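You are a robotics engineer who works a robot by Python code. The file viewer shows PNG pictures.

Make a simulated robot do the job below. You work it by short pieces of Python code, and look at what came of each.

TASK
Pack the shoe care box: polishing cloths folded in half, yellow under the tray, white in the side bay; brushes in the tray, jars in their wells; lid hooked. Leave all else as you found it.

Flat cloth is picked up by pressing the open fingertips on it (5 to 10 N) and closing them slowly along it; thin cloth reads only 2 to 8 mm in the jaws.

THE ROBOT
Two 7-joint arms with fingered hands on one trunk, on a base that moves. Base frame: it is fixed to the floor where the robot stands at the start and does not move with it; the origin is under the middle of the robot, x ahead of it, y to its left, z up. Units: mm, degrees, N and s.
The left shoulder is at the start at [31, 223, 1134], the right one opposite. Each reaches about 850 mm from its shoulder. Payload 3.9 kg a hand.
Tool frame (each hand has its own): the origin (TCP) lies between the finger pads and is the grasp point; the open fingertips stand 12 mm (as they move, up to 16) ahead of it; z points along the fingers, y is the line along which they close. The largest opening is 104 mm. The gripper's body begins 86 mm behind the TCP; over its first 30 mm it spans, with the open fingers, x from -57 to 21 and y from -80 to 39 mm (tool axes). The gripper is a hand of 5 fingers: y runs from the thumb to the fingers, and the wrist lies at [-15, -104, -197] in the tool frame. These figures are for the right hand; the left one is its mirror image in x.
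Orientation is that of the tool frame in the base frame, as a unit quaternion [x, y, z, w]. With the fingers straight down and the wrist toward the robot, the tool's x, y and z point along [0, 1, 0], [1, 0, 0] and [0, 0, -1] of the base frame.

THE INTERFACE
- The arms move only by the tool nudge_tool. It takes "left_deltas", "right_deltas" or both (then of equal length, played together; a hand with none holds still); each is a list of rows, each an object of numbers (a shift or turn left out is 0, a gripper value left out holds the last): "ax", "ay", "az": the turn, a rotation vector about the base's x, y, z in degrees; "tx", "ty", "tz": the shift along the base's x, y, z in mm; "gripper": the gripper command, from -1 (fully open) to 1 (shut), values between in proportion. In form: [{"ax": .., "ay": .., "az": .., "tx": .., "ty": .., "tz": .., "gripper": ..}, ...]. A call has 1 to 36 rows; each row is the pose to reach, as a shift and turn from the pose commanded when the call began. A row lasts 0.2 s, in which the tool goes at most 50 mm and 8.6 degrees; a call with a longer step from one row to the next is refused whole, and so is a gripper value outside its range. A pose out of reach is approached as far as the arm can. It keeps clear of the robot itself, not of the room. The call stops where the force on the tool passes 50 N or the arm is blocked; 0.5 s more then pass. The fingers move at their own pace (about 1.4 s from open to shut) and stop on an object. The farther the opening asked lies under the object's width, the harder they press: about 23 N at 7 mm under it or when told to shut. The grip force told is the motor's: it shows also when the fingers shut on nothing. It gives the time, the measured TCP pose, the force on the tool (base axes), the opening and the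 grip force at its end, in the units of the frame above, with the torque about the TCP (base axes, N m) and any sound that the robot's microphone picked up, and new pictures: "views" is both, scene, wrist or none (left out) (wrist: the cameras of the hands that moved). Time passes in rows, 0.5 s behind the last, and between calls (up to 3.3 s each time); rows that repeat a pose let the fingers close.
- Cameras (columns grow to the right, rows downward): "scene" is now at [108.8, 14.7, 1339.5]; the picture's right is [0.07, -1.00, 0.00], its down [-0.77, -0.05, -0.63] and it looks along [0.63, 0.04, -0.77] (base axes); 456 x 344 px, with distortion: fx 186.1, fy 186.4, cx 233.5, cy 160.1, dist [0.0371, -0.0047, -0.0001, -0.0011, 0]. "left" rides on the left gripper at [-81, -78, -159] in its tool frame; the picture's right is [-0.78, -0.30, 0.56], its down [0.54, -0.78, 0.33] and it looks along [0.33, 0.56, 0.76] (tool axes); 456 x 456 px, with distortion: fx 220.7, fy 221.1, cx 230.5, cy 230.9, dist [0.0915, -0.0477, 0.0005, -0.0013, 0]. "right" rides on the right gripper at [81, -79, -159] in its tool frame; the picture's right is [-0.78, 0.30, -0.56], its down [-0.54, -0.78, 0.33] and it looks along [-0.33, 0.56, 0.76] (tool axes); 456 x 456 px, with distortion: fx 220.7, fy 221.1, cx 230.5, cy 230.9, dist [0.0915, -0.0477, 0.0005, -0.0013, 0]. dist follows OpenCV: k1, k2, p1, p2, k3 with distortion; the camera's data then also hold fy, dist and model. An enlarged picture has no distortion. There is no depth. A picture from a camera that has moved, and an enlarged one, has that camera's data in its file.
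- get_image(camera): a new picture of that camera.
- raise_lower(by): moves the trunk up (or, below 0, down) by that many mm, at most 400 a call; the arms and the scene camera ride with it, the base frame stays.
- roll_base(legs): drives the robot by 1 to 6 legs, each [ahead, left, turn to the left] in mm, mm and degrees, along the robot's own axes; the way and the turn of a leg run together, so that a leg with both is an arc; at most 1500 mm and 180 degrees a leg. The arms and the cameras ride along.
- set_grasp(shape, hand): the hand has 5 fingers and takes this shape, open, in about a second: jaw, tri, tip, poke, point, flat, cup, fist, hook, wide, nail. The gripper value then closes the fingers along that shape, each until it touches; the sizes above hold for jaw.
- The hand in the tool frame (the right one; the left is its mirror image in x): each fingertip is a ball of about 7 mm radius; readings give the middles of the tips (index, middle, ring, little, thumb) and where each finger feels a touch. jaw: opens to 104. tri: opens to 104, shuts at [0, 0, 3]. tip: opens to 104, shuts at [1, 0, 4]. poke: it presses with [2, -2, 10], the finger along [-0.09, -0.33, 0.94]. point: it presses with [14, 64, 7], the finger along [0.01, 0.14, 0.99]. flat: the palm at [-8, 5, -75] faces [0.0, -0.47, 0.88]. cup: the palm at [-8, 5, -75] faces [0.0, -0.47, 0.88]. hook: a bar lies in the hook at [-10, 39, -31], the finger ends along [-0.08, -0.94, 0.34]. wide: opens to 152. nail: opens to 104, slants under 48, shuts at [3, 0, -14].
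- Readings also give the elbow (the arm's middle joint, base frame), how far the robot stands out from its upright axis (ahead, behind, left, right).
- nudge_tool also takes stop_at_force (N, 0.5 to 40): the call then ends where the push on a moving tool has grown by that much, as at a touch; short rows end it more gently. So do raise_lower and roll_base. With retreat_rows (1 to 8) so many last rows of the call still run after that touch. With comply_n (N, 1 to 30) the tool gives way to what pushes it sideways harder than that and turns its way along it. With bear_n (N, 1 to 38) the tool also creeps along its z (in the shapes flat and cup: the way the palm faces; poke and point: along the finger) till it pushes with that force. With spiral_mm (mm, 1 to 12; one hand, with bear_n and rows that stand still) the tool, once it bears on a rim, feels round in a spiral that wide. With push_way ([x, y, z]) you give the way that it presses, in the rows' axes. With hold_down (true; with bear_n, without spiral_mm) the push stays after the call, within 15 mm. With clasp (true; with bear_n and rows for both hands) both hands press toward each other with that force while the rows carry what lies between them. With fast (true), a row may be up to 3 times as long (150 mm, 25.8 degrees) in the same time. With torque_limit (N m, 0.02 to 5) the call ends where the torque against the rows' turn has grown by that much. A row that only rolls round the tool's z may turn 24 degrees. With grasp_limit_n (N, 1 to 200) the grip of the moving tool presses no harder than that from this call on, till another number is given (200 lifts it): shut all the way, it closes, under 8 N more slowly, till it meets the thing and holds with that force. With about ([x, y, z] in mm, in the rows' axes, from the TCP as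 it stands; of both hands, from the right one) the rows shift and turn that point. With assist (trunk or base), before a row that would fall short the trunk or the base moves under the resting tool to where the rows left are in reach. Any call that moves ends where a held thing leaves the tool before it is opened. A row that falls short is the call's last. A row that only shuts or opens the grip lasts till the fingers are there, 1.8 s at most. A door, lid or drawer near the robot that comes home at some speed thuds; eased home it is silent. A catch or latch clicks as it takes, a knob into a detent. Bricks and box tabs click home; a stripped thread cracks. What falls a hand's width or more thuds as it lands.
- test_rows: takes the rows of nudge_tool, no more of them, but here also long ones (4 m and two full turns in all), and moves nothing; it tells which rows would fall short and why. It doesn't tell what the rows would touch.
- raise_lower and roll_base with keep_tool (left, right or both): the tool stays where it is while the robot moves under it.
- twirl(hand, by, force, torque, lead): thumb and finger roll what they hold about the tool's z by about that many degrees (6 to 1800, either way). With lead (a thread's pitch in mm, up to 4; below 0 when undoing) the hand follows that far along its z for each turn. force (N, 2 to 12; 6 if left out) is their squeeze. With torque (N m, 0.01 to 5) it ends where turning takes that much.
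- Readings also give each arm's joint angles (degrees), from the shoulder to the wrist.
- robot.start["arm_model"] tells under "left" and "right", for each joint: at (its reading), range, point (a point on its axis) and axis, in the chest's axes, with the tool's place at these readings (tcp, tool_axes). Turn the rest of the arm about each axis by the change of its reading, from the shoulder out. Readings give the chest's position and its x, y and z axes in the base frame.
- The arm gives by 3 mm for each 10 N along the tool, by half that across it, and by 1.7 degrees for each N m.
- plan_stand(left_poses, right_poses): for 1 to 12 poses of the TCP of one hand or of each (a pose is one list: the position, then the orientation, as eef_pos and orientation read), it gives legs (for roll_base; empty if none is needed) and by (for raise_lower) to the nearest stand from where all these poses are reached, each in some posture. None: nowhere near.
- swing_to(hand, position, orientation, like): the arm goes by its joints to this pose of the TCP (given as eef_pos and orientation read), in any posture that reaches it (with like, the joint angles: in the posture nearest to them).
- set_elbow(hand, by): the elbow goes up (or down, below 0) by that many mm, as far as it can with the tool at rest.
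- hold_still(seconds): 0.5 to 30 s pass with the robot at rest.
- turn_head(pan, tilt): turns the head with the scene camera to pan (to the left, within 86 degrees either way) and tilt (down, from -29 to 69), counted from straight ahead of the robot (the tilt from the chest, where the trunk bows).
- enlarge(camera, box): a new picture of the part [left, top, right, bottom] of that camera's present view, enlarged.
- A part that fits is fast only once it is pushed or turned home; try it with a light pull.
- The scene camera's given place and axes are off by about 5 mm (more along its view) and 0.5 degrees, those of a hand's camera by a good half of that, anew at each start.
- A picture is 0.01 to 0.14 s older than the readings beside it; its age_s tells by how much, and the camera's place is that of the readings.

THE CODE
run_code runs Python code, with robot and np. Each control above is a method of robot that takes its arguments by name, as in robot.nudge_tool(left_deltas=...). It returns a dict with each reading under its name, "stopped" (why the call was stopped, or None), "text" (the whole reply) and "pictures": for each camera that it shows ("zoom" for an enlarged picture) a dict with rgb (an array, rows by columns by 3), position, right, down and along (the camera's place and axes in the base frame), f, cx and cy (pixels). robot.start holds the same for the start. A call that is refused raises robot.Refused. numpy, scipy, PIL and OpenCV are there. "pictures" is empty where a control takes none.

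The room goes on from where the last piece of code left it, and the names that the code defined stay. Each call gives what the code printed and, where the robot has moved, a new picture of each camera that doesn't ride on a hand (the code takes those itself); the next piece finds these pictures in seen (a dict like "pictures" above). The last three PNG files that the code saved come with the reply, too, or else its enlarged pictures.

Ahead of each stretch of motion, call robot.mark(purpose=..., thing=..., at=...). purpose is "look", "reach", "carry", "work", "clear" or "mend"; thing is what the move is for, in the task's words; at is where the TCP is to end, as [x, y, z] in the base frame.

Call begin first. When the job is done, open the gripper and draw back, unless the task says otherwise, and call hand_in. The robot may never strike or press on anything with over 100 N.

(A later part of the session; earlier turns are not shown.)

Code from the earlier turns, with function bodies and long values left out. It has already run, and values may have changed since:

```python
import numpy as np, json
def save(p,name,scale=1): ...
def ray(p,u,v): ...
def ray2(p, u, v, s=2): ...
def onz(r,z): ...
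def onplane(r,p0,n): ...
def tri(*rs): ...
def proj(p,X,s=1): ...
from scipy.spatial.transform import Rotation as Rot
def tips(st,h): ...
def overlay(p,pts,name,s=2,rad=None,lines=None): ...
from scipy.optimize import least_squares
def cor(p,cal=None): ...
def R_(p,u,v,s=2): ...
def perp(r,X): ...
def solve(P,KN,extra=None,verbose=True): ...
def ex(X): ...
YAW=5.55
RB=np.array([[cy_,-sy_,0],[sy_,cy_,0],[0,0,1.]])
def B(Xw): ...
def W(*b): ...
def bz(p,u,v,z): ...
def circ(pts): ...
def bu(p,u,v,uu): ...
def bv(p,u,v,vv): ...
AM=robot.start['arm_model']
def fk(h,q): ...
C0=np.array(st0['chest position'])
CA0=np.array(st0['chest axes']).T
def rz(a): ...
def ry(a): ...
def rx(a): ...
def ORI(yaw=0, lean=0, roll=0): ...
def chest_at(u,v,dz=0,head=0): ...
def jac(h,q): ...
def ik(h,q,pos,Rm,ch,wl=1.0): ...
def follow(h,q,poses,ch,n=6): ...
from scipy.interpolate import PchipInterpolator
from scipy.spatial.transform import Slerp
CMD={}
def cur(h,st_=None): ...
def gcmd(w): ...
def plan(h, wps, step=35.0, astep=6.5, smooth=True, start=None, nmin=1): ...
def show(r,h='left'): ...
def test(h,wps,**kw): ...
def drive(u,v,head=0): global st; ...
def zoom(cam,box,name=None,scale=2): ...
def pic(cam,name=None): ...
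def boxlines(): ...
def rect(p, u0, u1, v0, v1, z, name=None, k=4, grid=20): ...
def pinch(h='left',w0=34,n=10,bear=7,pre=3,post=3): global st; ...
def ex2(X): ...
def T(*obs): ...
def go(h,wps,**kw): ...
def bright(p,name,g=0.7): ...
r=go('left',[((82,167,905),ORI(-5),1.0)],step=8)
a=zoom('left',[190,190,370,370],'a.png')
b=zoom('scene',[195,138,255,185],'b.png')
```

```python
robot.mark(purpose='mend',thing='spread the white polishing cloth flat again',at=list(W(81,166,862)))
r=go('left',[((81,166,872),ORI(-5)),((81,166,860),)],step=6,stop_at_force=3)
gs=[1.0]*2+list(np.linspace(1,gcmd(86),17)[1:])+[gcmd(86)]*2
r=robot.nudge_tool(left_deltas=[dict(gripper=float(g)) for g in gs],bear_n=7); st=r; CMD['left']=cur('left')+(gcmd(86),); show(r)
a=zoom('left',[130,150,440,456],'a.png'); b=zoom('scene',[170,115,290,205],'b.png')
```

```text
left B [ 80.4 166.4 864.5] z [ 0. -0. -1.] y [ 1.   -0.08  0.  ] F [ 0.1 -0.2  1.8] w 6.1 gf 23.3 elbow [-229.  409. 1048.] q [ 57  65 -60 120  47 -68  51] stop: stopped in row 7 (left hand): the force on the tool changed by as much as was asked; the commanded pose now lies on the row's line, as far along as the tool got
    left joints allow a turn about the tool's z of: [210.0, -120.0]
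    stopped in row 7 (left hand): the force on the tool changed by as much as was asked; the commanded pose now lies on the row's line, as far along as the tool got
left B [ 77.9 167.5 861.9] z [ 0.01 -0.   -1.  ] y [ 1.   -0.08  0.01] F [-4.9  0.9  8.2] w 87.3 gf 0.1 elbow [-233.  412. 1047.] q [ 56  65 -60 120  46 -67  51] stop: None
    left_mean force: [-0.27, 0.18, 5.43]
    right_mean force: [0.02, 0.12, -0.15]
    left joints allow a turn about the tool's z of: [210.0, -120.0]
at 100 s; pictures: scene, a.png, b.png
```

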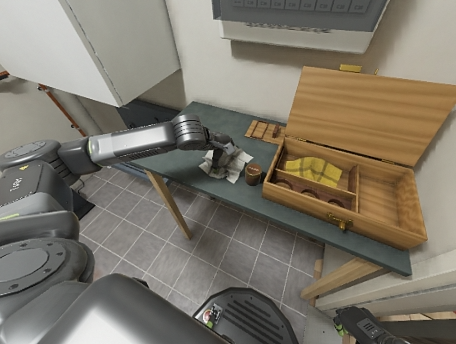

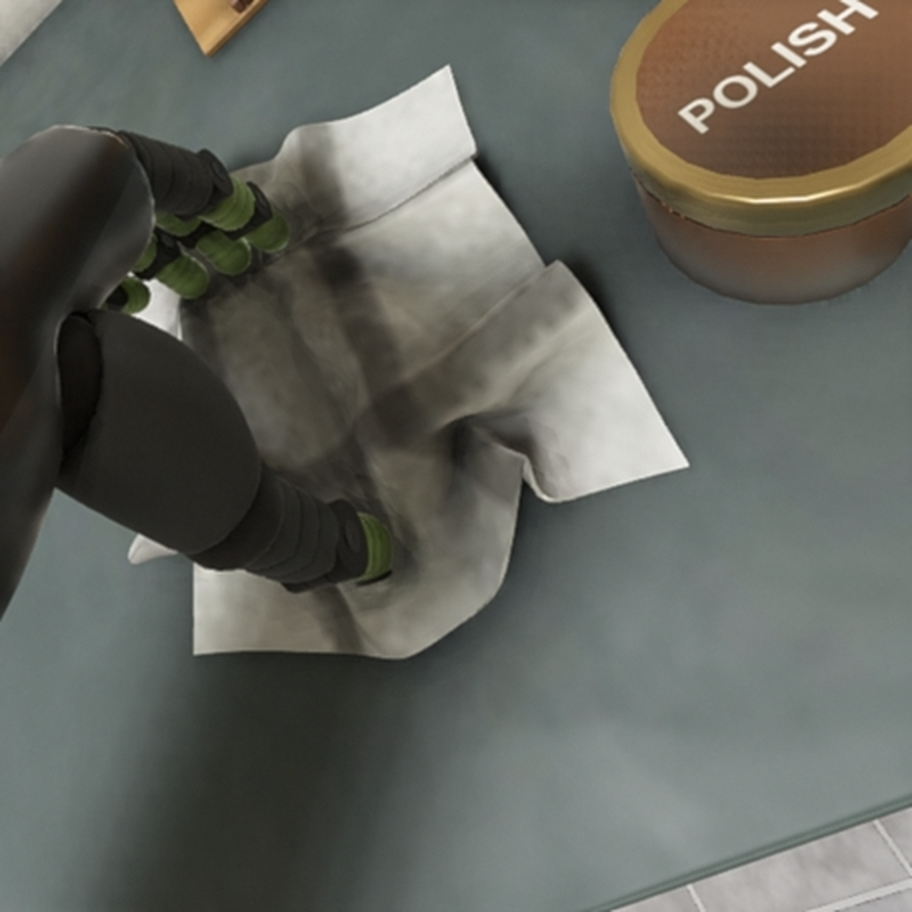

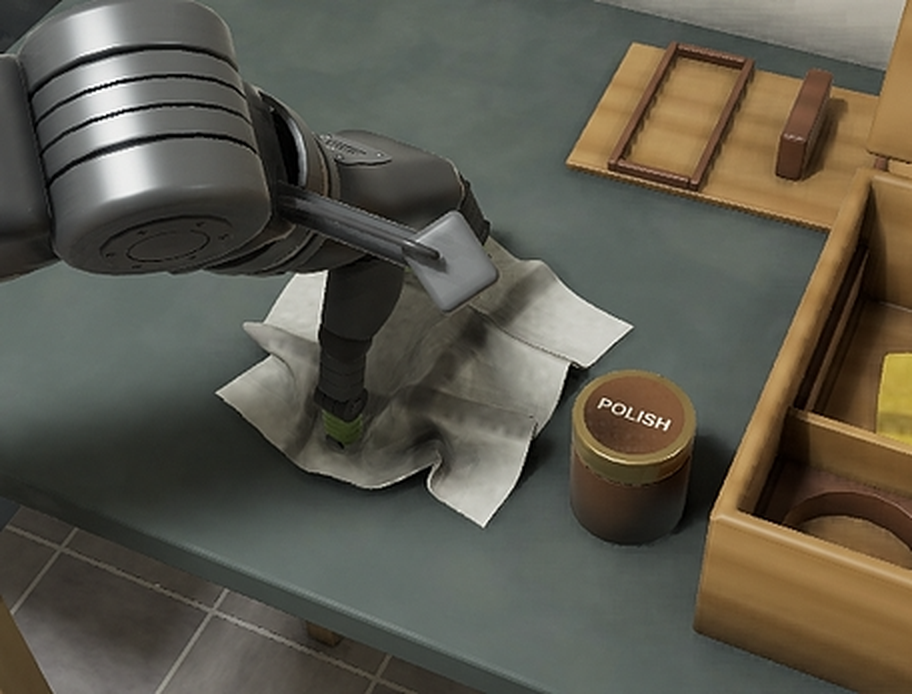

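```python
r=go('left',[((78,167,890),ORI(-5)),((95,215,960),ORI(-25))],step=20)
a=zoom('left',[200,130,440,370],'a.png'); b=zoom('scene',[175,125,275,200],'b.png')
rect(a,-40,190,50,280,853,'c.png');
```

```text
left B [ 97.9 215.3 956.2] z [-0.01  0.01 -1.  ] y [ 0.9  -0.43 -0.01] F [-0.1 -0.7  0. ] w 87.8 gf 0.1 elbow [-241.  422. 1084.] q [ 66  70 -52 108  78 -67  10] stop: None
    left joints allow a turn about the tool's z of: [170.0, -170.0]
at 103 s; pictures: scene, a.png, b.png, c.png
```

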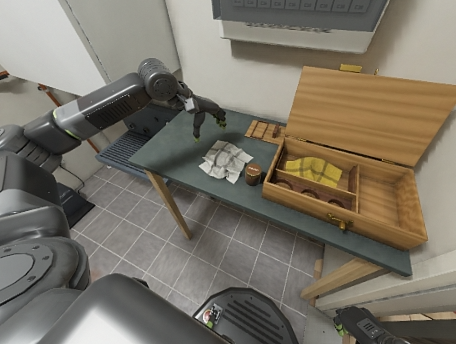

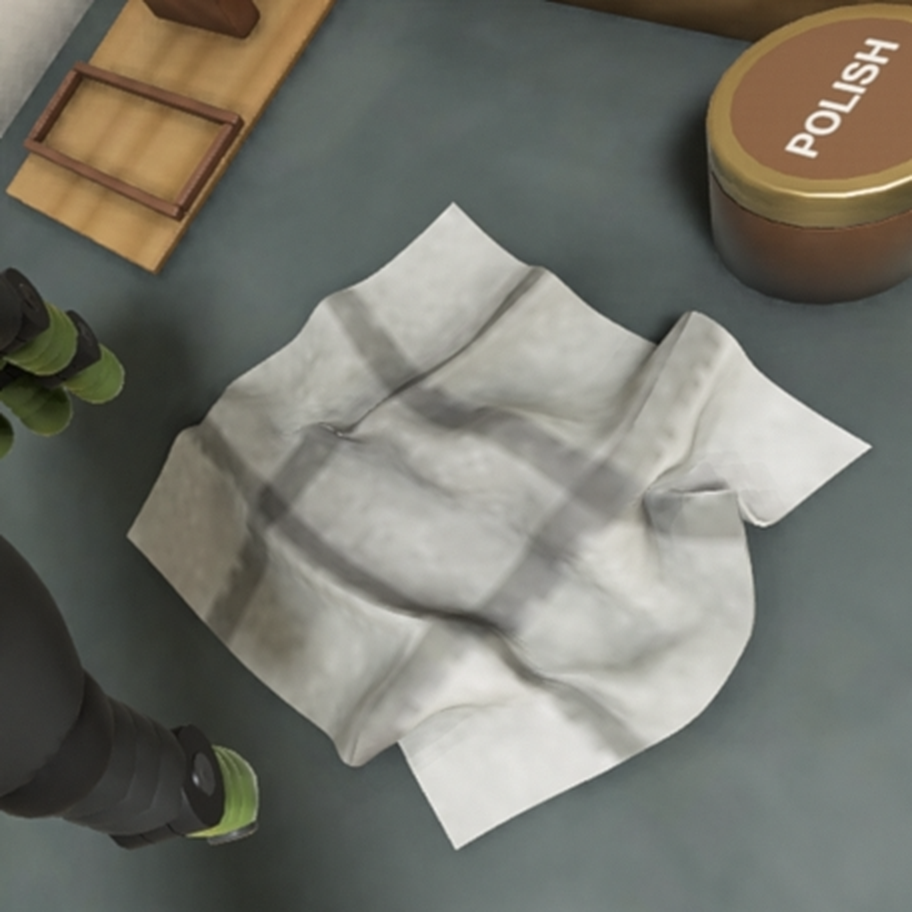

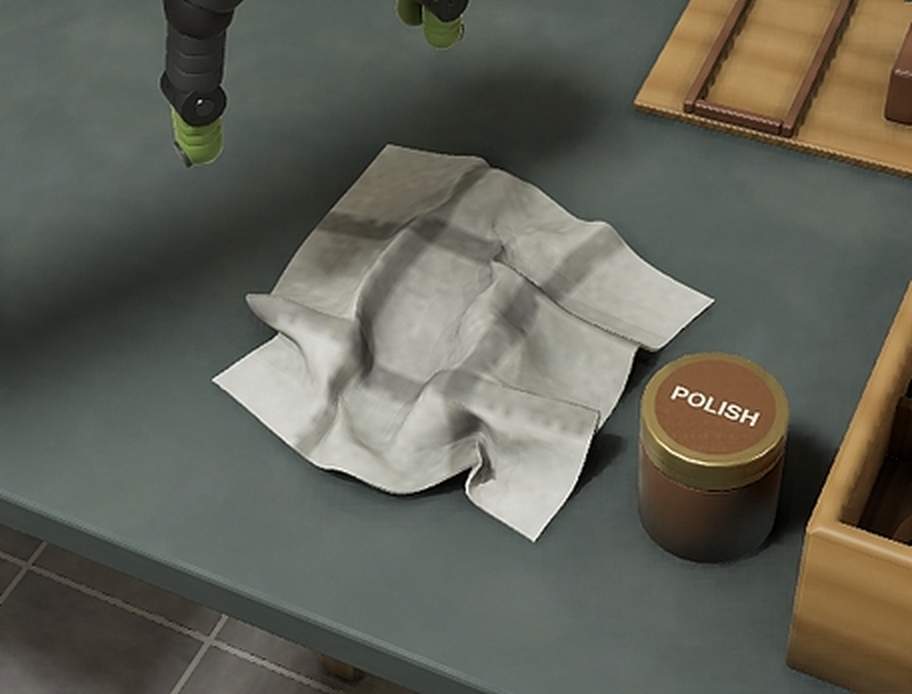

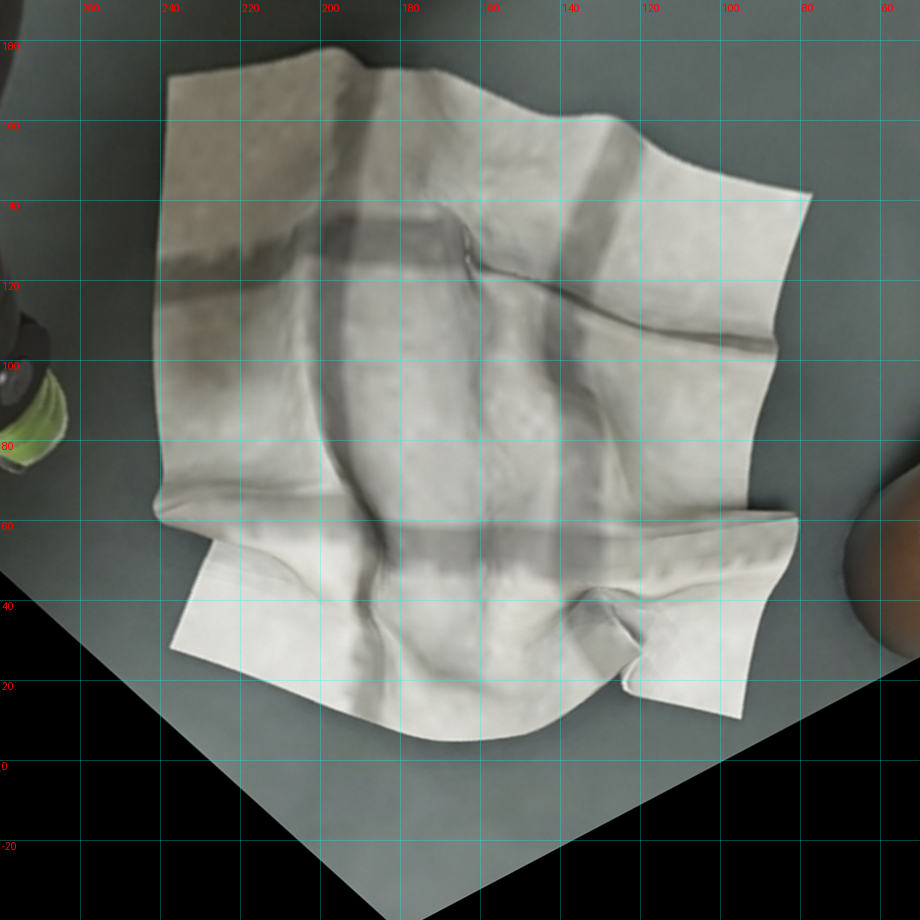

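```python
def chest_at(u,v,dz=0,head=0):
    Rr=rz(YAW+head-0.2)
    return W(u,v,0)+Rr@(C0-np.array([-3.6,-.8,0]))+[0,0,dz], Rr@CA0
def pair(cu,cv,z,rot,half,yin,lean):
    d=rz(rot)@np.array([0,half,0]); c=np.array([cu,cv,z],float)
    return (tuple(c+d),ORI(rot-yin,lean)),(tuple(c-d),ORI(rot+yin,lean))
for bu_,bv_,hd in [(-440,220,0),(-420,230,12)]:
    ch=chest_at(bu_,bv_,0,hd); print('BASE',bu_,bv_,hd)
    seq=[('up',pair(-110,190,900,0,110,45,0)),('press',pair(41,163,863,0,55,50,0)),('slid',pair(-42,200,863,0,72,45,0)),('grip',pair(-62,200,845,0,71,25,50)),('lift',pair(20,220,1030,0,71,35,10)),
         ('rot',pair(22,250,1025,75,71,30,0)),('mid',pair(10,335,945,75,71,30,0)),('end',pair(28,262,870,75,71,25,25))]
    follow('left',st['left_joint angles'],[(n,)+p[0] for n,p in seq],ch)
    follow('right',st['right_joint angles'],[(n,)+p[1] for n,p in seq],ch)
```

```text
BASE -440 220 0
up         err   0.0 q [ 61  47 -65 143  51 -81  43] elbow [-199.  668. 1012.] wrist [-181.  378. 1098.]
press      err   0.0 q [ 66  27 -69 105  54 -69  22] elbow [-137.  576. 1000.] wrist [ -23.  302. 1061.]
slid       err   0.0 q [ 60  40 -68 127  47 -74  35] elbow [-181.  637.  993.] wrist [-113.  350. 1061.]
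grip       err   0.0 q [ 11  43 -63 132 -57 -47  80] elbow [-365.  652.  884.] wrist [-259.  369.  892.]
lift       err   0.0 q [ 75  38 -52 124  59 -85  39] elbow [-147.  631. 1056.] wrist [ -90.  374. 1207.]
rot        err   0.0 q [ 113   13  -92  113   85 -115  139] elbow [-100.  499. 1240.] wrist [-125.  198. 1224.]
mid        err   0.0 q [ 116   26 -110  128   78 -101  144] elbow [-121.  569. 1240.] wrist [-137.  283. 1144.]
end        err   0.0 q [ 110  -11 -127  107   78 -108  166] elbow [ -96.  363. 1208.] wrist [-160.  146. 1005.]
up         err   0.0 q [  78   67  -82  142 -120   58 -145] elbow [-269. -298. 1096.] wrist [-167.  -13. 1095.]
press      err   0.0 q [  80   49  -86  107 -107   50 -169] elbow [-182. -236. 1080.] wrist [  -8.   11. 1058.]
slid       err   0.0 q [  78   52  -87  127 -125   56 -144] elbow [-199. -250. 1075.] wrist [ -99.   35. 1058.]
grip       err  25.6 q [ -17   30  -16  131 -164   14 -172] elbow [-494. -160.  860.] wrist [-233.  -11.  894.]
lift       err   0.0 q [  57   23  -29  122 -131  101 -157] elbow [-152. -125.  967.] wrist [ -79.   49. 1203.]
rot        err  26.5 q [ 127    2 -147   60 -164  -66  -95] elbow [-121.   -7. 1296.] wrist [ 139.  123. 1210.]
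mid        err  12.6 q [ 119   -8 -147   57 -164  -56  -92] elbow [-107.   55. 1254.] wrist [ 124.  212. 1136.]
end        err   0.0 q [ 101    9 -141   54 -156  -60 -114] elbow [ -82.  -43. 1156.] wrist [ 152.   72. 1002.]
BASE -420 230 12
up         err   0.0 q [ 65  32 -70 138  51 -82  39] elbow [-216.  662.  999.] wrist [-181.  378. 1098.]
press      err   0.0 q [ 68  13 -73  98  55 -68  18] elbow [-155.  567.  999.] wrist [ -23.  302. 1061.]
slid       err   0.0 q [ 63  25 -73 121  48 -75  31] elbow [-198.  630.  984.] wrist [-113.  350. 1061.]
grip       err   0.0 q [ 12  32 -64 129 -48 -37  67] elbow [-419.  622.  852.] wrist [-259.  369.  892.]
lift       err   0.0 q [ 75  21 -54 118  56 -86  35] elbow [-162.  618. 1042.] wrist [ -90.  374. 1207.]
rot        err   0.0 q [ 111    0  -88  106   81 -115  134] elbow [-122.  501. 1231.] wrist [-125.  198. 1223.]
mid        err   0.0 q [ 113   13 -105  122   77 -100  139] elbow [-142.  572. 1234.] wrist [-137.  283. 1144.]
end        err   0.0 q [ 108  -22 -123  101   74 -109  159] elbow [-119.  380. 1194.] wrist [-160.  146. 1005.]
up         err  38.7 q [  28   88  -35  144 -108   51 -156] elbow [-251. -296. 1121.] wrist [-116.  -26. 1091.]
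press      err   0.0 q [  43   64  -44  122 -115   62 -169] elbow [-175. -239. 1019.] wrist [  -8.   11. 1058.]
slid       err   0.0 q [  37   66  -46  140 -130   66 -147] elbow [-192. -251. 1022.] wrist [ -99.   35. 1058.]
grip       err  29.2 q [ -39   26    1  138 -164    5 -172] elbow [-495. -162.  908.] wrist [-231.  -14.  895.]
lift       err   0.0 q [  49   37  -15  136 -125  106 -150] elbow [-106. -130.  961.] wrist [ -79.   49. 1203.]
rot        err 132.0 q [ 144   29 -147  119  -94    6 -172] elbow [-114.  -87. 1345.] wrist [  -7.  133. 1166.]
mid        err  32.7 q [ 125   12 -147   82 -164  -41  -97] elbow [ -51.   21. 1287.] wrist [ 126.  206. 1124.]
end        err   0.0 q [ 108   31 -143   79 -157  -48 -120] elbow [ -33.  -79. 1189.] wrist [ 152.   72. 1002.]
at 103 s; pictures: none, as the robot has not moved
```

```python
def ikbest(h,b,Rm,ch,q0):
    C,CA=ch; pt=CA.T@(W(b)-C); Rt=CA.T@Rm; rg=np.array(AM[h]['range']); mid=rg.mean(1); half=(rg[:,1]-rg[:,0])/2
    def f(q):
        p,Rr,_=fk(h,q)
        return np.concatenate([p-pt,np.degrees(Rot.from_matrix(Rr@Rt.T).as_rotvec())*4,((q-mid)/half)**3*2])
    s_=least_squares(f,np.clip(q0,rg[:,0]+.1,rg[:,1]-.1),bounds=(rg[:,0],rg[:,1]),max_nfev=60)
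    q=s_.x; p,Rr,pts=fk(h,q)
    return q,np.linalg.norm(f(q)[:6]),np.minimum(q-rg[:,0],rg[:,1]-q).min(),B(C+CA@pts[3])
qn=np.array([61,47,-65,120,51,-81,43.])
for bu_,bv_,hd,dz,rot,cv in [(-440,200,0,0,70,250),(-440,200,0,90,70,250),(-440,170,15,60,75,250),(-450,120,20,60,80,230),(-440,220,0,90,-70,200)]:
    ch=chest_at(bu_,bv_,dz,hd); print('BASE',bu_,bv_,hd,dz,rot)
    fw=rz(rot)@np.array([1,0,0.]); c=np.array([22,cv,0.])
    seq=[('press',pair(41,163,863,0,55,50,0)),('slid',pair(-42,200,863,0,72,45,0)),('grip',pair(-62,200,845,0,71,25,50)),
         ('rot',pair(*(c-fw*45)[:2],1025,rot,71,25,10)),('mid',pair(*(c+fw*42)[:2],945,rot,71,25,0)),('end',pair(*(c-fw*30)[:2],870,rot,71,25,20))]
    for k,h in enumerate(('left','right')):
        out=[]
        for n,p in seq:
            q,e,m,el=ikbest(h,p[k][0],p[k][1],ch,qn); out.append(f'{n}: e{e:.0f} m{m:.0f} el{np.round(el).astype(int)}')
        print(' ',h,' | '.join(out))
```

```text
BASE -440 200 0 0 70
  left press: e0 m37 el[-136  581 1033] | slid: e0 m15 el[-183  644 1037] | grip: e0 m11 el[-408  632  881] | rot: e0 m19 el[-161  401 1353] | mid: e0 m22 el[-121  519 1268] | end: e0 m3 el[-352  296  836]
  right press: e0 m37 el[-181 -237 1031] | slid: e0 m18 el[-194 -251 1032] | grip: e0 m12 el[-422 -234  883] | rot: e0 m37 el[-103 -142 1098] | mid: e0 m30 el[ -82  -43 1095] | end: e0 m44 el[-137 -126  978]
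BASE -440 200 0 90 70
  left press: e0 m43 el[-167  568 1051] | slid: e0 m22 el[-223  632 1048] | grip: e0 m28 el[-414  620  961] | rot: e0 m16 el[-116  383 1375] | mid: e0 m19 el[ -94  520 1267] | end: e0 m9 el[-379  329  911]
  right press: e0 m43 el[-204 -220 1058] | slid: e0 m25 el[-231 -237 1048] | grip: e0 m29 el[-418 -224  966] | rot: e0 m41 el[-116 -144 1134] | mid: e0 m29 el[ -92  -37 1133] | end: e0 m40 el[-152 -103 1033]
BASE -440 170 15 60 75
  left press: e0 m40 el[-210  540 1046] | slid: e0 m30 el[-271  607 1035] | grip: e0 m28 el[-513  534  901] | rot: e0 m12 el[-175  387 1349] | mid: e0 m22 el[-163  505 1263] | end: e0 m4 el[-376  293  895]
  right press: e0 m29 el[-146 -259 1067] | slid: e0 m12 el[-155 -263 1059] | grip: e0 m19 el[-321 -270  965] | rot: e0 m41 el[ -60 -167 1116] | mid: e0 m44 el[ -36  -70 1107] | end: e0 m46 el[-106 -139 1000]
BASE -450 120 20 60 80
  left press: e0 m39 el[-248  505 1051] | slid: e0 m36 el[-318  572 1039] | grip: e0 m31 el[-530  502  910] | rot: e0 m10 el[-199  352 1338] | mid: e0 m22 el[-197  466 1258] | end: e0 m3 el[-374  250  903]
  right press: e0 m29 el[-113 -273 1065] | slid: e0 m14 el[-113 -267 1055] | grip: e0 m20 el[-313 -278  936] | rot: e0 m40 el[ -40 -181 1119] | mid: e0 m43 el[ -26  -82 1110] | end: e0 m45 el[ -82 -156 1011]
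BASE -440 220 0 90 -70
  left press: e0 m45 el[-159  572 1050] | slid: e0 m23 el[-210  636 1044] | grip: e0 m29 el[-414  622  949] | rot: e0 m42 el[-131  599 1133] | mid: e0 m37 el[ -98  502 1126] | end: e0 m45 el[-170  558 1026]
  right press: e0 m43 el[-214 -212 1061] | slid: e0 m24 el[-244 -231 1053] | grip: e0 m29 el[-426 -215  975] | rot: e0 m14 el[-119   56 1371] | mid: e0 m18 el[ -91  -79 1268] | end: e0 m8 el[-387   99  913]
at 103 s; pictures: none, as the robot has not moved
```

```python
def drive(u,v,head=0,**kw):
    global st
    x,y,hd=st['robot x, y, heading']; d=W(u,v,0)-[x,y,0]; turn=YAW+head-hd
    l=rz(-(hd+turn/2))@d
    r=robot.roll_base(legs=[[float(l[0]),float(l[1]),float(turn)]],**kw); st=r
    for h in ('left','right'): CMD[h]=cur(h,r)+(CMD[h][2],)
    x,y,hd=r['robot x, y, heading']; print('base',B([x,y,0]),hd-YAW); show(r); show(r,'right'); return r
def sync(r):
    global st
    st=r
    for h in ('left','right'): CMD[h]=cur(h,r)+(CMD[h][2],)
robot.mark(purpose='reach',thing='white polishing cloth, with both hands',at=list(W(98,215,956)))
r=drive(-440,195,keep_tool='left')
r=robot.raise_lower(by=70,keep_tool='left'); sync(r); show(r); show(r,'right')
r=robot.turn_head(pan=0,tilt=55); sync(r)
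print(r['chest position'],r['chest axes'])
```

```text
base [-443.18  202.61    0.  ] 0.15000000000000036
left B [ 97.4 220.4 955.6] z [-0.01  0.01 -1.  ] y [ 0.9  -0.43 -0.01] F [-0.3  0.  -1.1] w 87.8 gf 0.0 elbow [-112.  536. 1059.] q [ 78  23 -66  97  53 -82  41] stop: None
right B [-234.3  -19.6  646.8] z [-0.18 -0.19 -0.97] y [ 0.68  0.69 -0.26] F [-0.7 -0.3 -0.2] w 20.3 gf 0.2 elbow [-321. -321. 1021.] q [  45   68 -103  128 -164   44 -136] stop: None
left B [ 96.5 220.9 954.4] z [-0.01  0.01 -1.  ] y [ 0.9  -0.43 -0.02] F [ 0.   0.5 -0.2] w 87.8 gf 0.0 elbow [-137.  536. 1096.] q [ 70  23 -70  92  48 -73  40] stop: None
right B [-233.5  -18.5  717.3] z [-0.18 -0.18 -0.97] y [ 0.68  0.69 -0.26] F [-0.3  0.2 -1.3] w 20.3 gf 0.0 elbow [-356. -316. 1077.] q [  28   67  -84  126 -157   46 -147] stop: None
[-56.9, 439.2, 1208.6] [[0.9949, 0.0987, -0.0198], [-0.0987, 0.9951, 0.0005], [0.0197, 0.0014, 0.9998]]
at 112 s; pictures: scene
```

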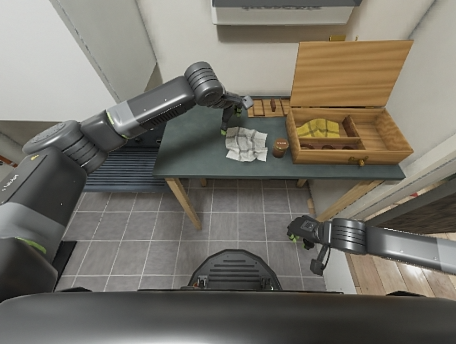

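```python
def chnow(): return np.array(st['chest position']),np.array(st['chest axes']).T
ch=chnow()
def handpts(h,p,Rm):
    sx=1 if h=='right' else -1
    loc=np.array([[0,0,12],[sx*81,-79,-159],[sx*-50,40,-20],[0,-50,-20],[sx*15,40,-30],[sx*-57,39,-90],[sx*-15,-104,-197]],float)
    return np.array([B(p+Rm@l) for l in loc])
for tgt,Rm in [((-170,30,920),ORI(45,10)),((-120,70,930),ORI(45,5)),((-200,-60,880),ORI(40,20))]:
    q1,e,m,el=ikbest('right',tgt,Rm,ch,qn); print(tgt,np.round(q1),e,m,el)
    q0=np.array(st['right_joint angles'])
    for t in np.linspace(0,1,9):
        p,Rr,pts=fk('right',q0+(q1-q0)*t); hp=handpts('right',ch[0]+ch[1]@p,ch[1]@Rr)
        print('  ',hp[0].round(),'cam',hp[1].round(),'maxu',hp[:,0].max().round(),'wrist',hp[-1].round())
```

```text
(-170, 30, 920) [ -5.  70. -19. 144.  51. -46.  13.] 15.265911783501654 2.842170943040401e-14 [-418.11 -335.03 1082.34]
   [-240.  -20.  705.] cam [-321.   14.  890.] maxu -155.0 wrist [-262.  -64.  933.]
   [-265.   77.  770.] cam [-263.   41.  972.] maxu -171.0 wrist [-248.  -63.  956.]
   [-236.  140.  869.] cam [-185.   14. 1022.] maxu -180.0 wrist [-235.  -68.  976.]
   [-167.  148.  958.] cam [-129.  -44. 1019.] maxu -129.0 wrist [-226.  -76.  990.]
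   [ -92.  111. 1003.] cam [-123.  -90.  976.] maxu -92.0 wrist [-225.  -81. 1003.]
   [-43.  57. 996.] cam [-164.  -97.  935.] maxu -43.0 wrist [-229.  -84. 1018.]
   [-41.  19. 956.] cam [-226.  -67.  934.] maxu -41.0 wrist [-234.  -84. 1039.]
   [-85.  11. 915.] cam [-275.  -25.  983.] maxu -56.0 wrist [-238.  -84. 1064.]
   [-159.   29.  902.] cam [-288.    3. 1059.] maxu -99.0 wrist [-239.  -87. 1089.]
(-120, 70, 930) [ 46.  63. -63. 140.  47. -58.  31.] 0.033450911153548896 3.633393465931107 [-303.14 -314.21 1093.28]
   [-240.  -20.  705.] cam [-321.   14.  890.] maxu -155.0 wrist [-262.  -64.  933.]
   [-254.   85.  774.] cam [-255.   46.  976.] maxu -160.0 wrist [-240.  -58.  959.]
   [-219.  154.  879.] cam [-171.   24. 1031.] maxu -163.0 wrist [-219.  -57.  981.]
   [-147.  169.  975.] cam [-108.  -25. 1030.] maxu -108.0 wrist [-204.  -56.  999.]
   [ -67.  141. 1025.] cam [-94. -59. 988.] maxu -67.0 wrist [-197.  -54. 1015.]
   [ -13.   98. 1020.] cam [-131.  -55.  951.] maxu -13.0 wrist [-196.  -47. 1034.]
   [ -5.  68. 980.] cam [-190.  -17.  956.] maxu -5.0 wrist [-197.  -39. 1059.]
   [-45.  62. 937.] cam [-234.   29. 1009.] maxu -15.0 wrist [-197.  -31. 1088.]
   [-119.   71.  918.] cam [-243.   62. 1081.] maxu -58.0 wrist [-195.  -26. 1117.]
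(-200, -60, 880) [  4. 102. -63. 138. 102.  21. -44.] 0.03821515600411178 5.552936787947743 [-417.68 -354.78 1254.83]
   [-240.  -20.  705.] cam [-321.   14.  890.] maxu -155.0 wrist [-262.  -64.  933.]
   [-327.   17.  742.] cam [-289.   20.  944.] maxu -221.0 wrist [-265.  -84.  944.]
   [-357.   61.  814.] cam [-233.   -5.  963.] maxu -233.0 wrist [-267. -105.  952.]
   [-331.   88.  884.] cam [-196.  -55.  943.] maxu -196.0 wrist [-273. -127.  957.]
   [-271.   85.  925.] cam [-204. -108.  904.] maxu -204.0 wrist [-283. -146.  963.]
   [-213.   55.  932.] cam [-256. -139.  878.] maxu -203.0 wrist [-297. -160.  974.]
   [-180.   11.  913.] cam [-321. -136.  889.] maxu -180.0 wrist [-309. -169.  989.]
   [-178.  -30.  886.] cam [-360. -109.  937.] maxu -155.0 wrist [-316. -174. 1009.]
   [-197.  -57.  869.] cam [-351.  -81. 1002.] maxu -144.0 wrist [-317. -178. 1030.]
at 112 s; pictures: none, as the robot has not moved
```

```python
def quat(Rm): return [float(x) for x in Rot.from_matrix(Rm).as_quat()]
tgt=(-90,85,935); Rm=ORI(48,0)
q1,e,m,el=ikbest('right',tgt,Rm,ch,qn); print(np.round(q1),e,m)
robot.mark(purpose='reach',thing='white polishing cloth, near right corner',at=list(W(tgt)))
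r=robot.swing_to(hand='right',position=[float(x) for x in W(tgt)],orientation=quat(Rm),like=[float(x) for x in q1]); sync(r); show(r,'right')
b=zoom('scene',[200,115,300,190]); rect(b,-70,190,30,300,851,'b.png',k=3.4)
a=zoom('left',[200,130,456,420]); rect(a,-70,190,30,300,851,'a.png',k=3.4)
c=pic('right'); rect(c,-70,190,30,300,851,'c.png',k=3.4);
```

```text
[ 60.  56. -71. 132.  56. -62.  27.] 0.01863121788715159 11.821692065424372
right B [-90.1  83.3 935.3] z [ 0.  0. -1.] y [0.67 0.74 0.  ] F [ 0.   0.1 -0.7] w 20.3 gf 0.1 elbow [-259. -287. 1101.] q [ 58  57 -69 133  56 -63  27] stop: None
at 118 s; pictures: scene, b.png, a.png, c.png
```

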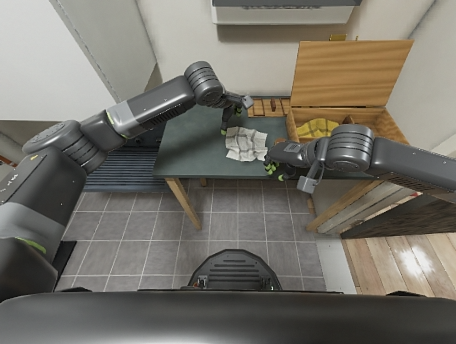

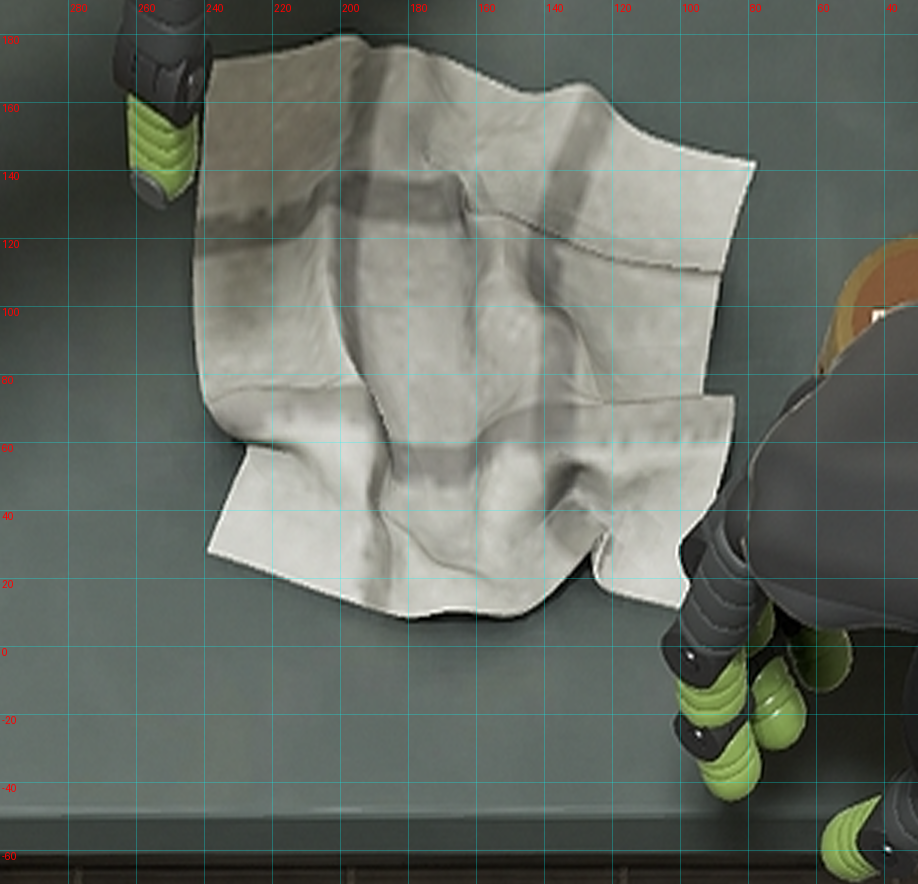

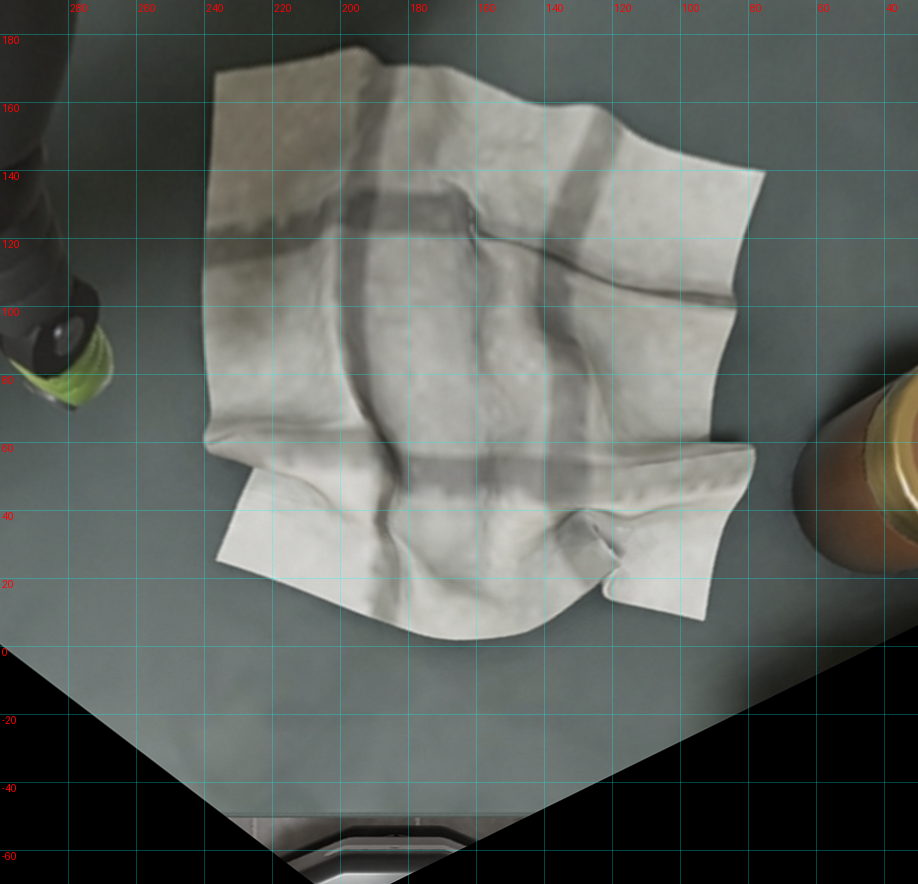

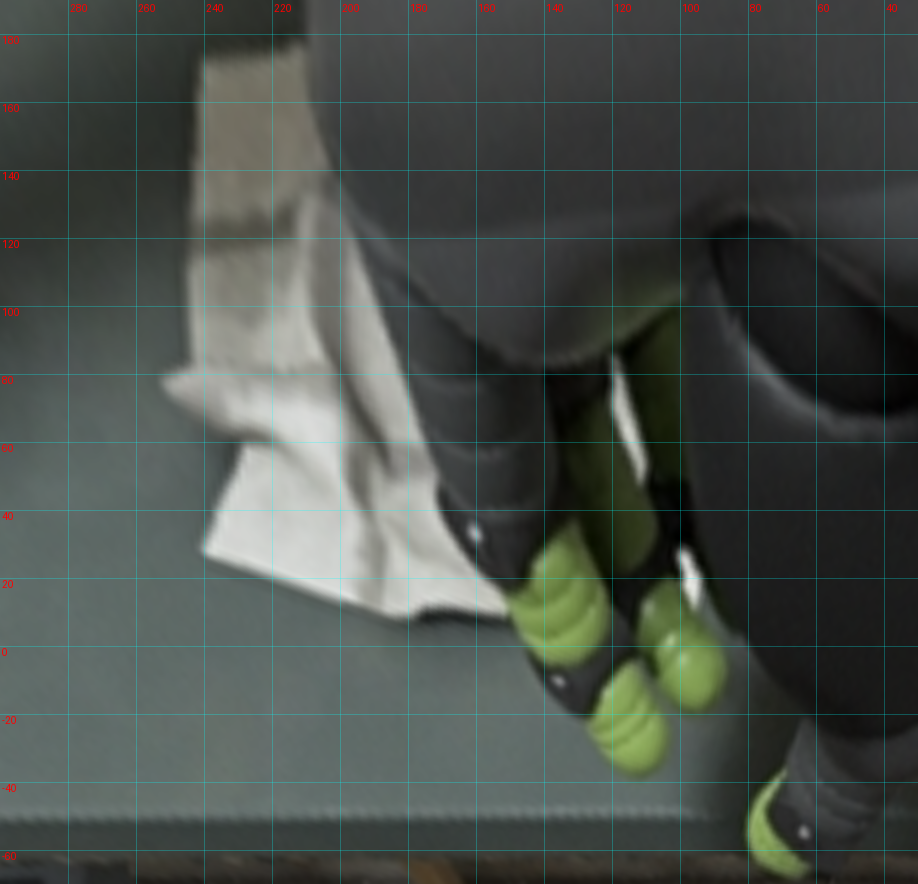

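```python
def plan2(wl,wr,step=35.,astep=6.5,smooth=True,nmin=1):
    D={}
    for h,wps in (('left',wl),('right',wr)):
        p0,R0_,g0=CMD[h]; ps=[p0];Rs=[R0_];gs=[g0]
        for w in wps:
            ps.append(W(w[0])); Rs.append(w[1] if len(w)>1 and w[1] is not None else Rs[-1]); gs.append(w[2] if len(w)>2 and w[2] is not None else gs[-1])
        D[h]=(np.array(ps),Rot.from_matrix(np.array(Rs)),gs)
    seg=[max(max(np.linalg.norm(ps[i+1]-ps[i])/step,np.degrees((ro[i+1]*ro[i].inv()).magnitude())/astep,1e-2) for ps,ro,gs in D.values()) for i in range(len(wl))]
    T_=np.r_[0,np.cumsum(seg)]; n=max(nmin,int(np.ceil(T_[-1]))); ts=np.linspace(0,T_[-1],n+1)[1:]; ts[-1]=T_[-1]
    out={};ends={}
    for h,(ps,ro,gs) in D.items():
        f=PchipInterpolator(T_,ps) if smooth and len(ps)>2 else (lambda t,ps=ps:np.array([np.interp(t,T_,ps[:,k]) for k in range(3)]))
        sl=Slerp(T_,ro); rows=[]
        for t in ts:
            d=f(t)-ps[0]; rv=np.degrees((sl(t)*ro[0].inv()).as_rotvec())
            rows.append(dict(tx=float(d[0]),ty=float(d[1]),tz=float(d[2]),ax=float(rv[0]),ay=float(rv[1]),az=float(rv[2]),gripper=float(np.interp(t,T_,gs))))
        out[h+'_deltas']=rows; ends[h]=(ps[-1],ro[-1].as_matrix(),gs[-1])
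    return out,ends
def test2(wl,wr,**kw):
    o,_=plan2(wl,wr,**kw); t=robot.test_rows(**o); print(len(o['left_deltas']),'rows:',[l for l in t['text'].split('\n') if 'fingertips' not in l]); return 'every row is in reach' in t['text']
def go2(wl,wr,step=35.,astep=6.5,smooth=True,nmin=1,hold=0,**kw):
    global st
    o,ends=plan2(wl,wr,step,astep,smooth,nmin)
    for k in o: o[k]+=[dict(o[k][-1]) for _ in range(hold)]
    r=robot.nudge_tool(**o,**kw); st=r
    for h in ('left','right'):
        CMD[h]=cur(h,r)+(ends[h][2],) if (r['stopped'] or 'bear_n' in kw or np.linalg.norm(r[h+'_contact_force'])<2) else ends[h]
    show(r,'left'); p,Rm=cur('right',r); Rb=RB.T@Rm
    print('right B',B(p).round(1),'z',Rb[:,2].round(2),'y',Rb[:,1].round(2),'F',(RB.T@np.array(r['right_contact_force'])).round(1),'w',r['right_grip_width'],'gf',r['right_grasp_force'],'elbow',B(r['right_elbow']).round(),'q',np.round(r['right_joint angles']).astype(int))
    return r
g6_=gcmd(7)
wl=[((50,225,915),ORI(-45),gcmd(20)),((34,215,885),ORI(-50),g6_)]
wr=[((5,102,915),ORI(50),g6_),((27,106,885),ORI(50),g6_)]
ok=test2(wl+[((34,215,862),),((-57,274,862),)],wr+[((27,106,862),),((-57,127,862),)],step=25)
if ok:
    robot.mark(purpose='reach',thing='white polishing cloth, near corners',at=list(W(34,215,862)))
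    r=go2(wl,wr,step=20,hold=2)
    print([B(t_).round() for t_ in tips(r,'left')]); print([B(t_).round() for t_ in tips(r,'right')])
    a=zoom('left',[150,150,400,400],'a.png'); c=zoom('right',[56,150,306,400],'c.png')
```

```text
11 rows: ['every row is in reach']
left B [ 33.8 216.1 886.4] z [-0.  0. -1.] y [ 0.64 -0.76 -0.  ] F [ 0.7 -0.2 -0.1] w 8.7 gf 0.0 elbow [-170.  570. 1066.] q [ 62  30 -73  99  55 -60  17] stop: None
    left_mean force: [-0.02, -0.03, 0.11]
    right_mean force: [-0.18, 0.0, -0.2]
    left joints allow a turn about the tool's z of: [170.0, -160.0]
    right joints allow a turn about the tool's z of: [160.0, -170.0]
right B [ 26.6 107.7 884.2] z [ 0.  0. -1.] y [0.65 0.76 0.  ] F [-0.9 -0.4 -0.1] w 5.8 gf 0.1 elbow [-202. -227. 1076.] q [ 60  42 -72 105  61 -55  10]
[array([ 35., 205., 882.]), array([ 50., 215., 883.]), array([ 63., 226., 887.]), array([ 76., 234., 898.]), array([ 26., 225., 884.])]
[array([ 29., 118., 880.]), array([ 42., 108., 880.]), array([ 54.,  99., 884.]), array([ 67.,  90., 897.]), array([ 20.,  99., 881.])]
at 121 s; pictures: scene, a.png, c.png
```

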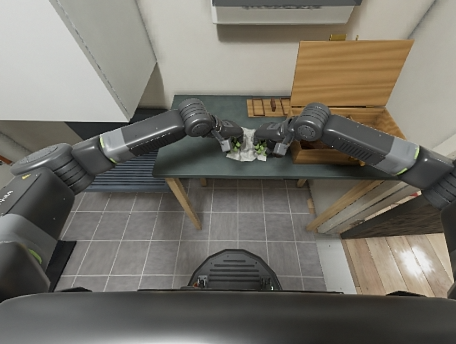

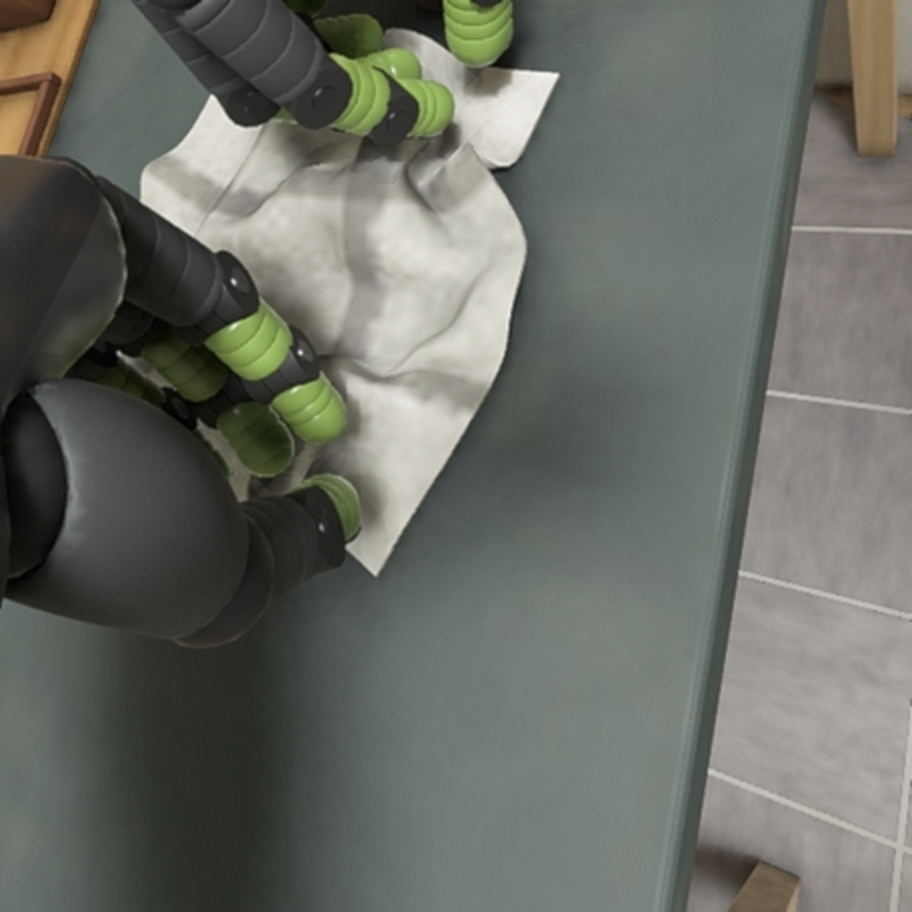

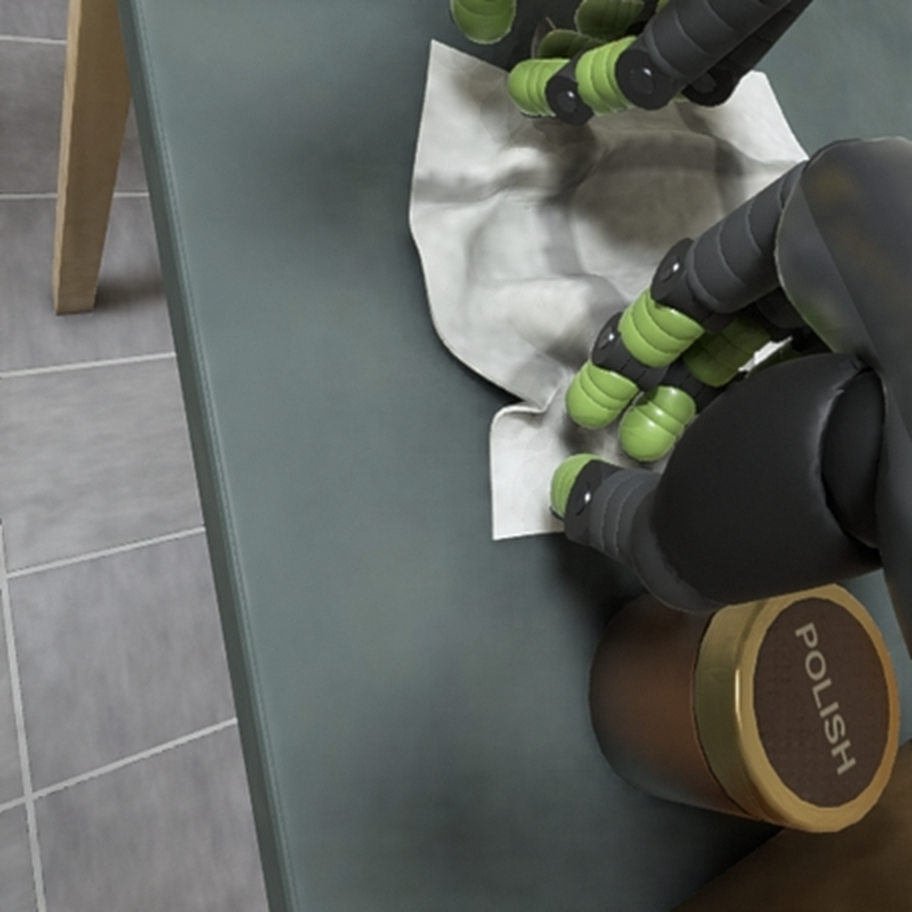

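```python
r=go2([((33,215,863),ORI(-50))],[((26,104,863),ORI(50))],step=5,stop_at_force=4)
zl=B(CMD['left'][0])[2]; zr=B(CMD['right'][0])[2]
robot.mark(purpose='work',thing='slide the white polishing cloth to the table edge',at=list(W(-56,272,862)))
cl=B(CMD['left'][0]); cr=B(CMD['right'][0])
o,ends=plan2([((5,252,zl),),((-56,272,zl),)],[((3,110,zr),),((-56,126,zr),)],step=6)
for k in o: o[k]=[dict(gripper=g6_)]*4+o[k]+[dict(o[k][-1])]
r=robot.nudge_tool(**o,bear_n=5); sync(r); show(r); show(r,'right')
print([B(t_).round() for t_ in tips(r,'left')]); print([B(t_).round() for t_ in tips(r,'right')])
a=zoom('left',[150,120,430,400],'a.png'); c=zoom('right',[26,120,306,400],'c.png'); b=zoom('scene',[190,125,290,200],'b.png')
```

```text
left B [ 31.1 214.1 864.5] z [-0.   -0.01 -1.  ] y [ 0.64 -0.77  0.  ] F [ 0.7 -0.4  0.1] w 8.6 gf 0.1 elbow [-171.  569. 1054.] q [ 59  29 -74  98  54 -57  16] stop: None
    left joints allow a turn about the tool's z of: [160.0, -160.0]
    right joints allow a turn about the tool's z of: [160.0, -170.0]
right B [ 26.7 104.6 865.3] z [ 0.  0. -1.] y [0.64 0.77 0.  ] F [ 0.3 -0.5  0.5] w 5.7 gf 0.1 elbow [-208. -229. 1070.] q [ 58  42 -72 103  60 -53   9]
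left B [-53.3 271.9 863.2] z [ 0.   -0.01 -1.  ] y [ 0.64 -0.77  0.01] F [2.9 0.1 5.8] w 6.5 gf 0.2 elbow [-233.  642. 1054.] q [ 52  44 -73 119  47 -58  23] stop: None
    left joints allow a turn about the tool's z of: [200.0, -80.0]
    right joints allow a turn about the tool's z of: [80.0, -200.0]
right B [-53.7 125.4 861.6] z [ 0.01  0.   -1.  ] y [0.64 0.77 0.01] F [ 3.2 -0.6  4.6] w 7.0 gf 0.1 elbow [-235. -242. 1055.] q [ 52  45 -73 120  47 -58  23] stop: None
    left joints allow a turn about the tool's z of: [200.0, -80.0]
    right joints allow a turn about the tool's z of: [80.0, -200.0]
[array([-52., 261., 859.]), array([-38., 271., 859.]), array([-24., 282., 863.]), array([-13., 291., 875.]), array([-61., 281., 861.])]
[array([-51., 137., 858.]), array([-38., 126., 857.]), array([-26., 117., 862.]), array([-13., 108., 874.]), array([-61., 116., 859.])]
at 128 s; pictures: scene, a.png, c.png, b.png
```

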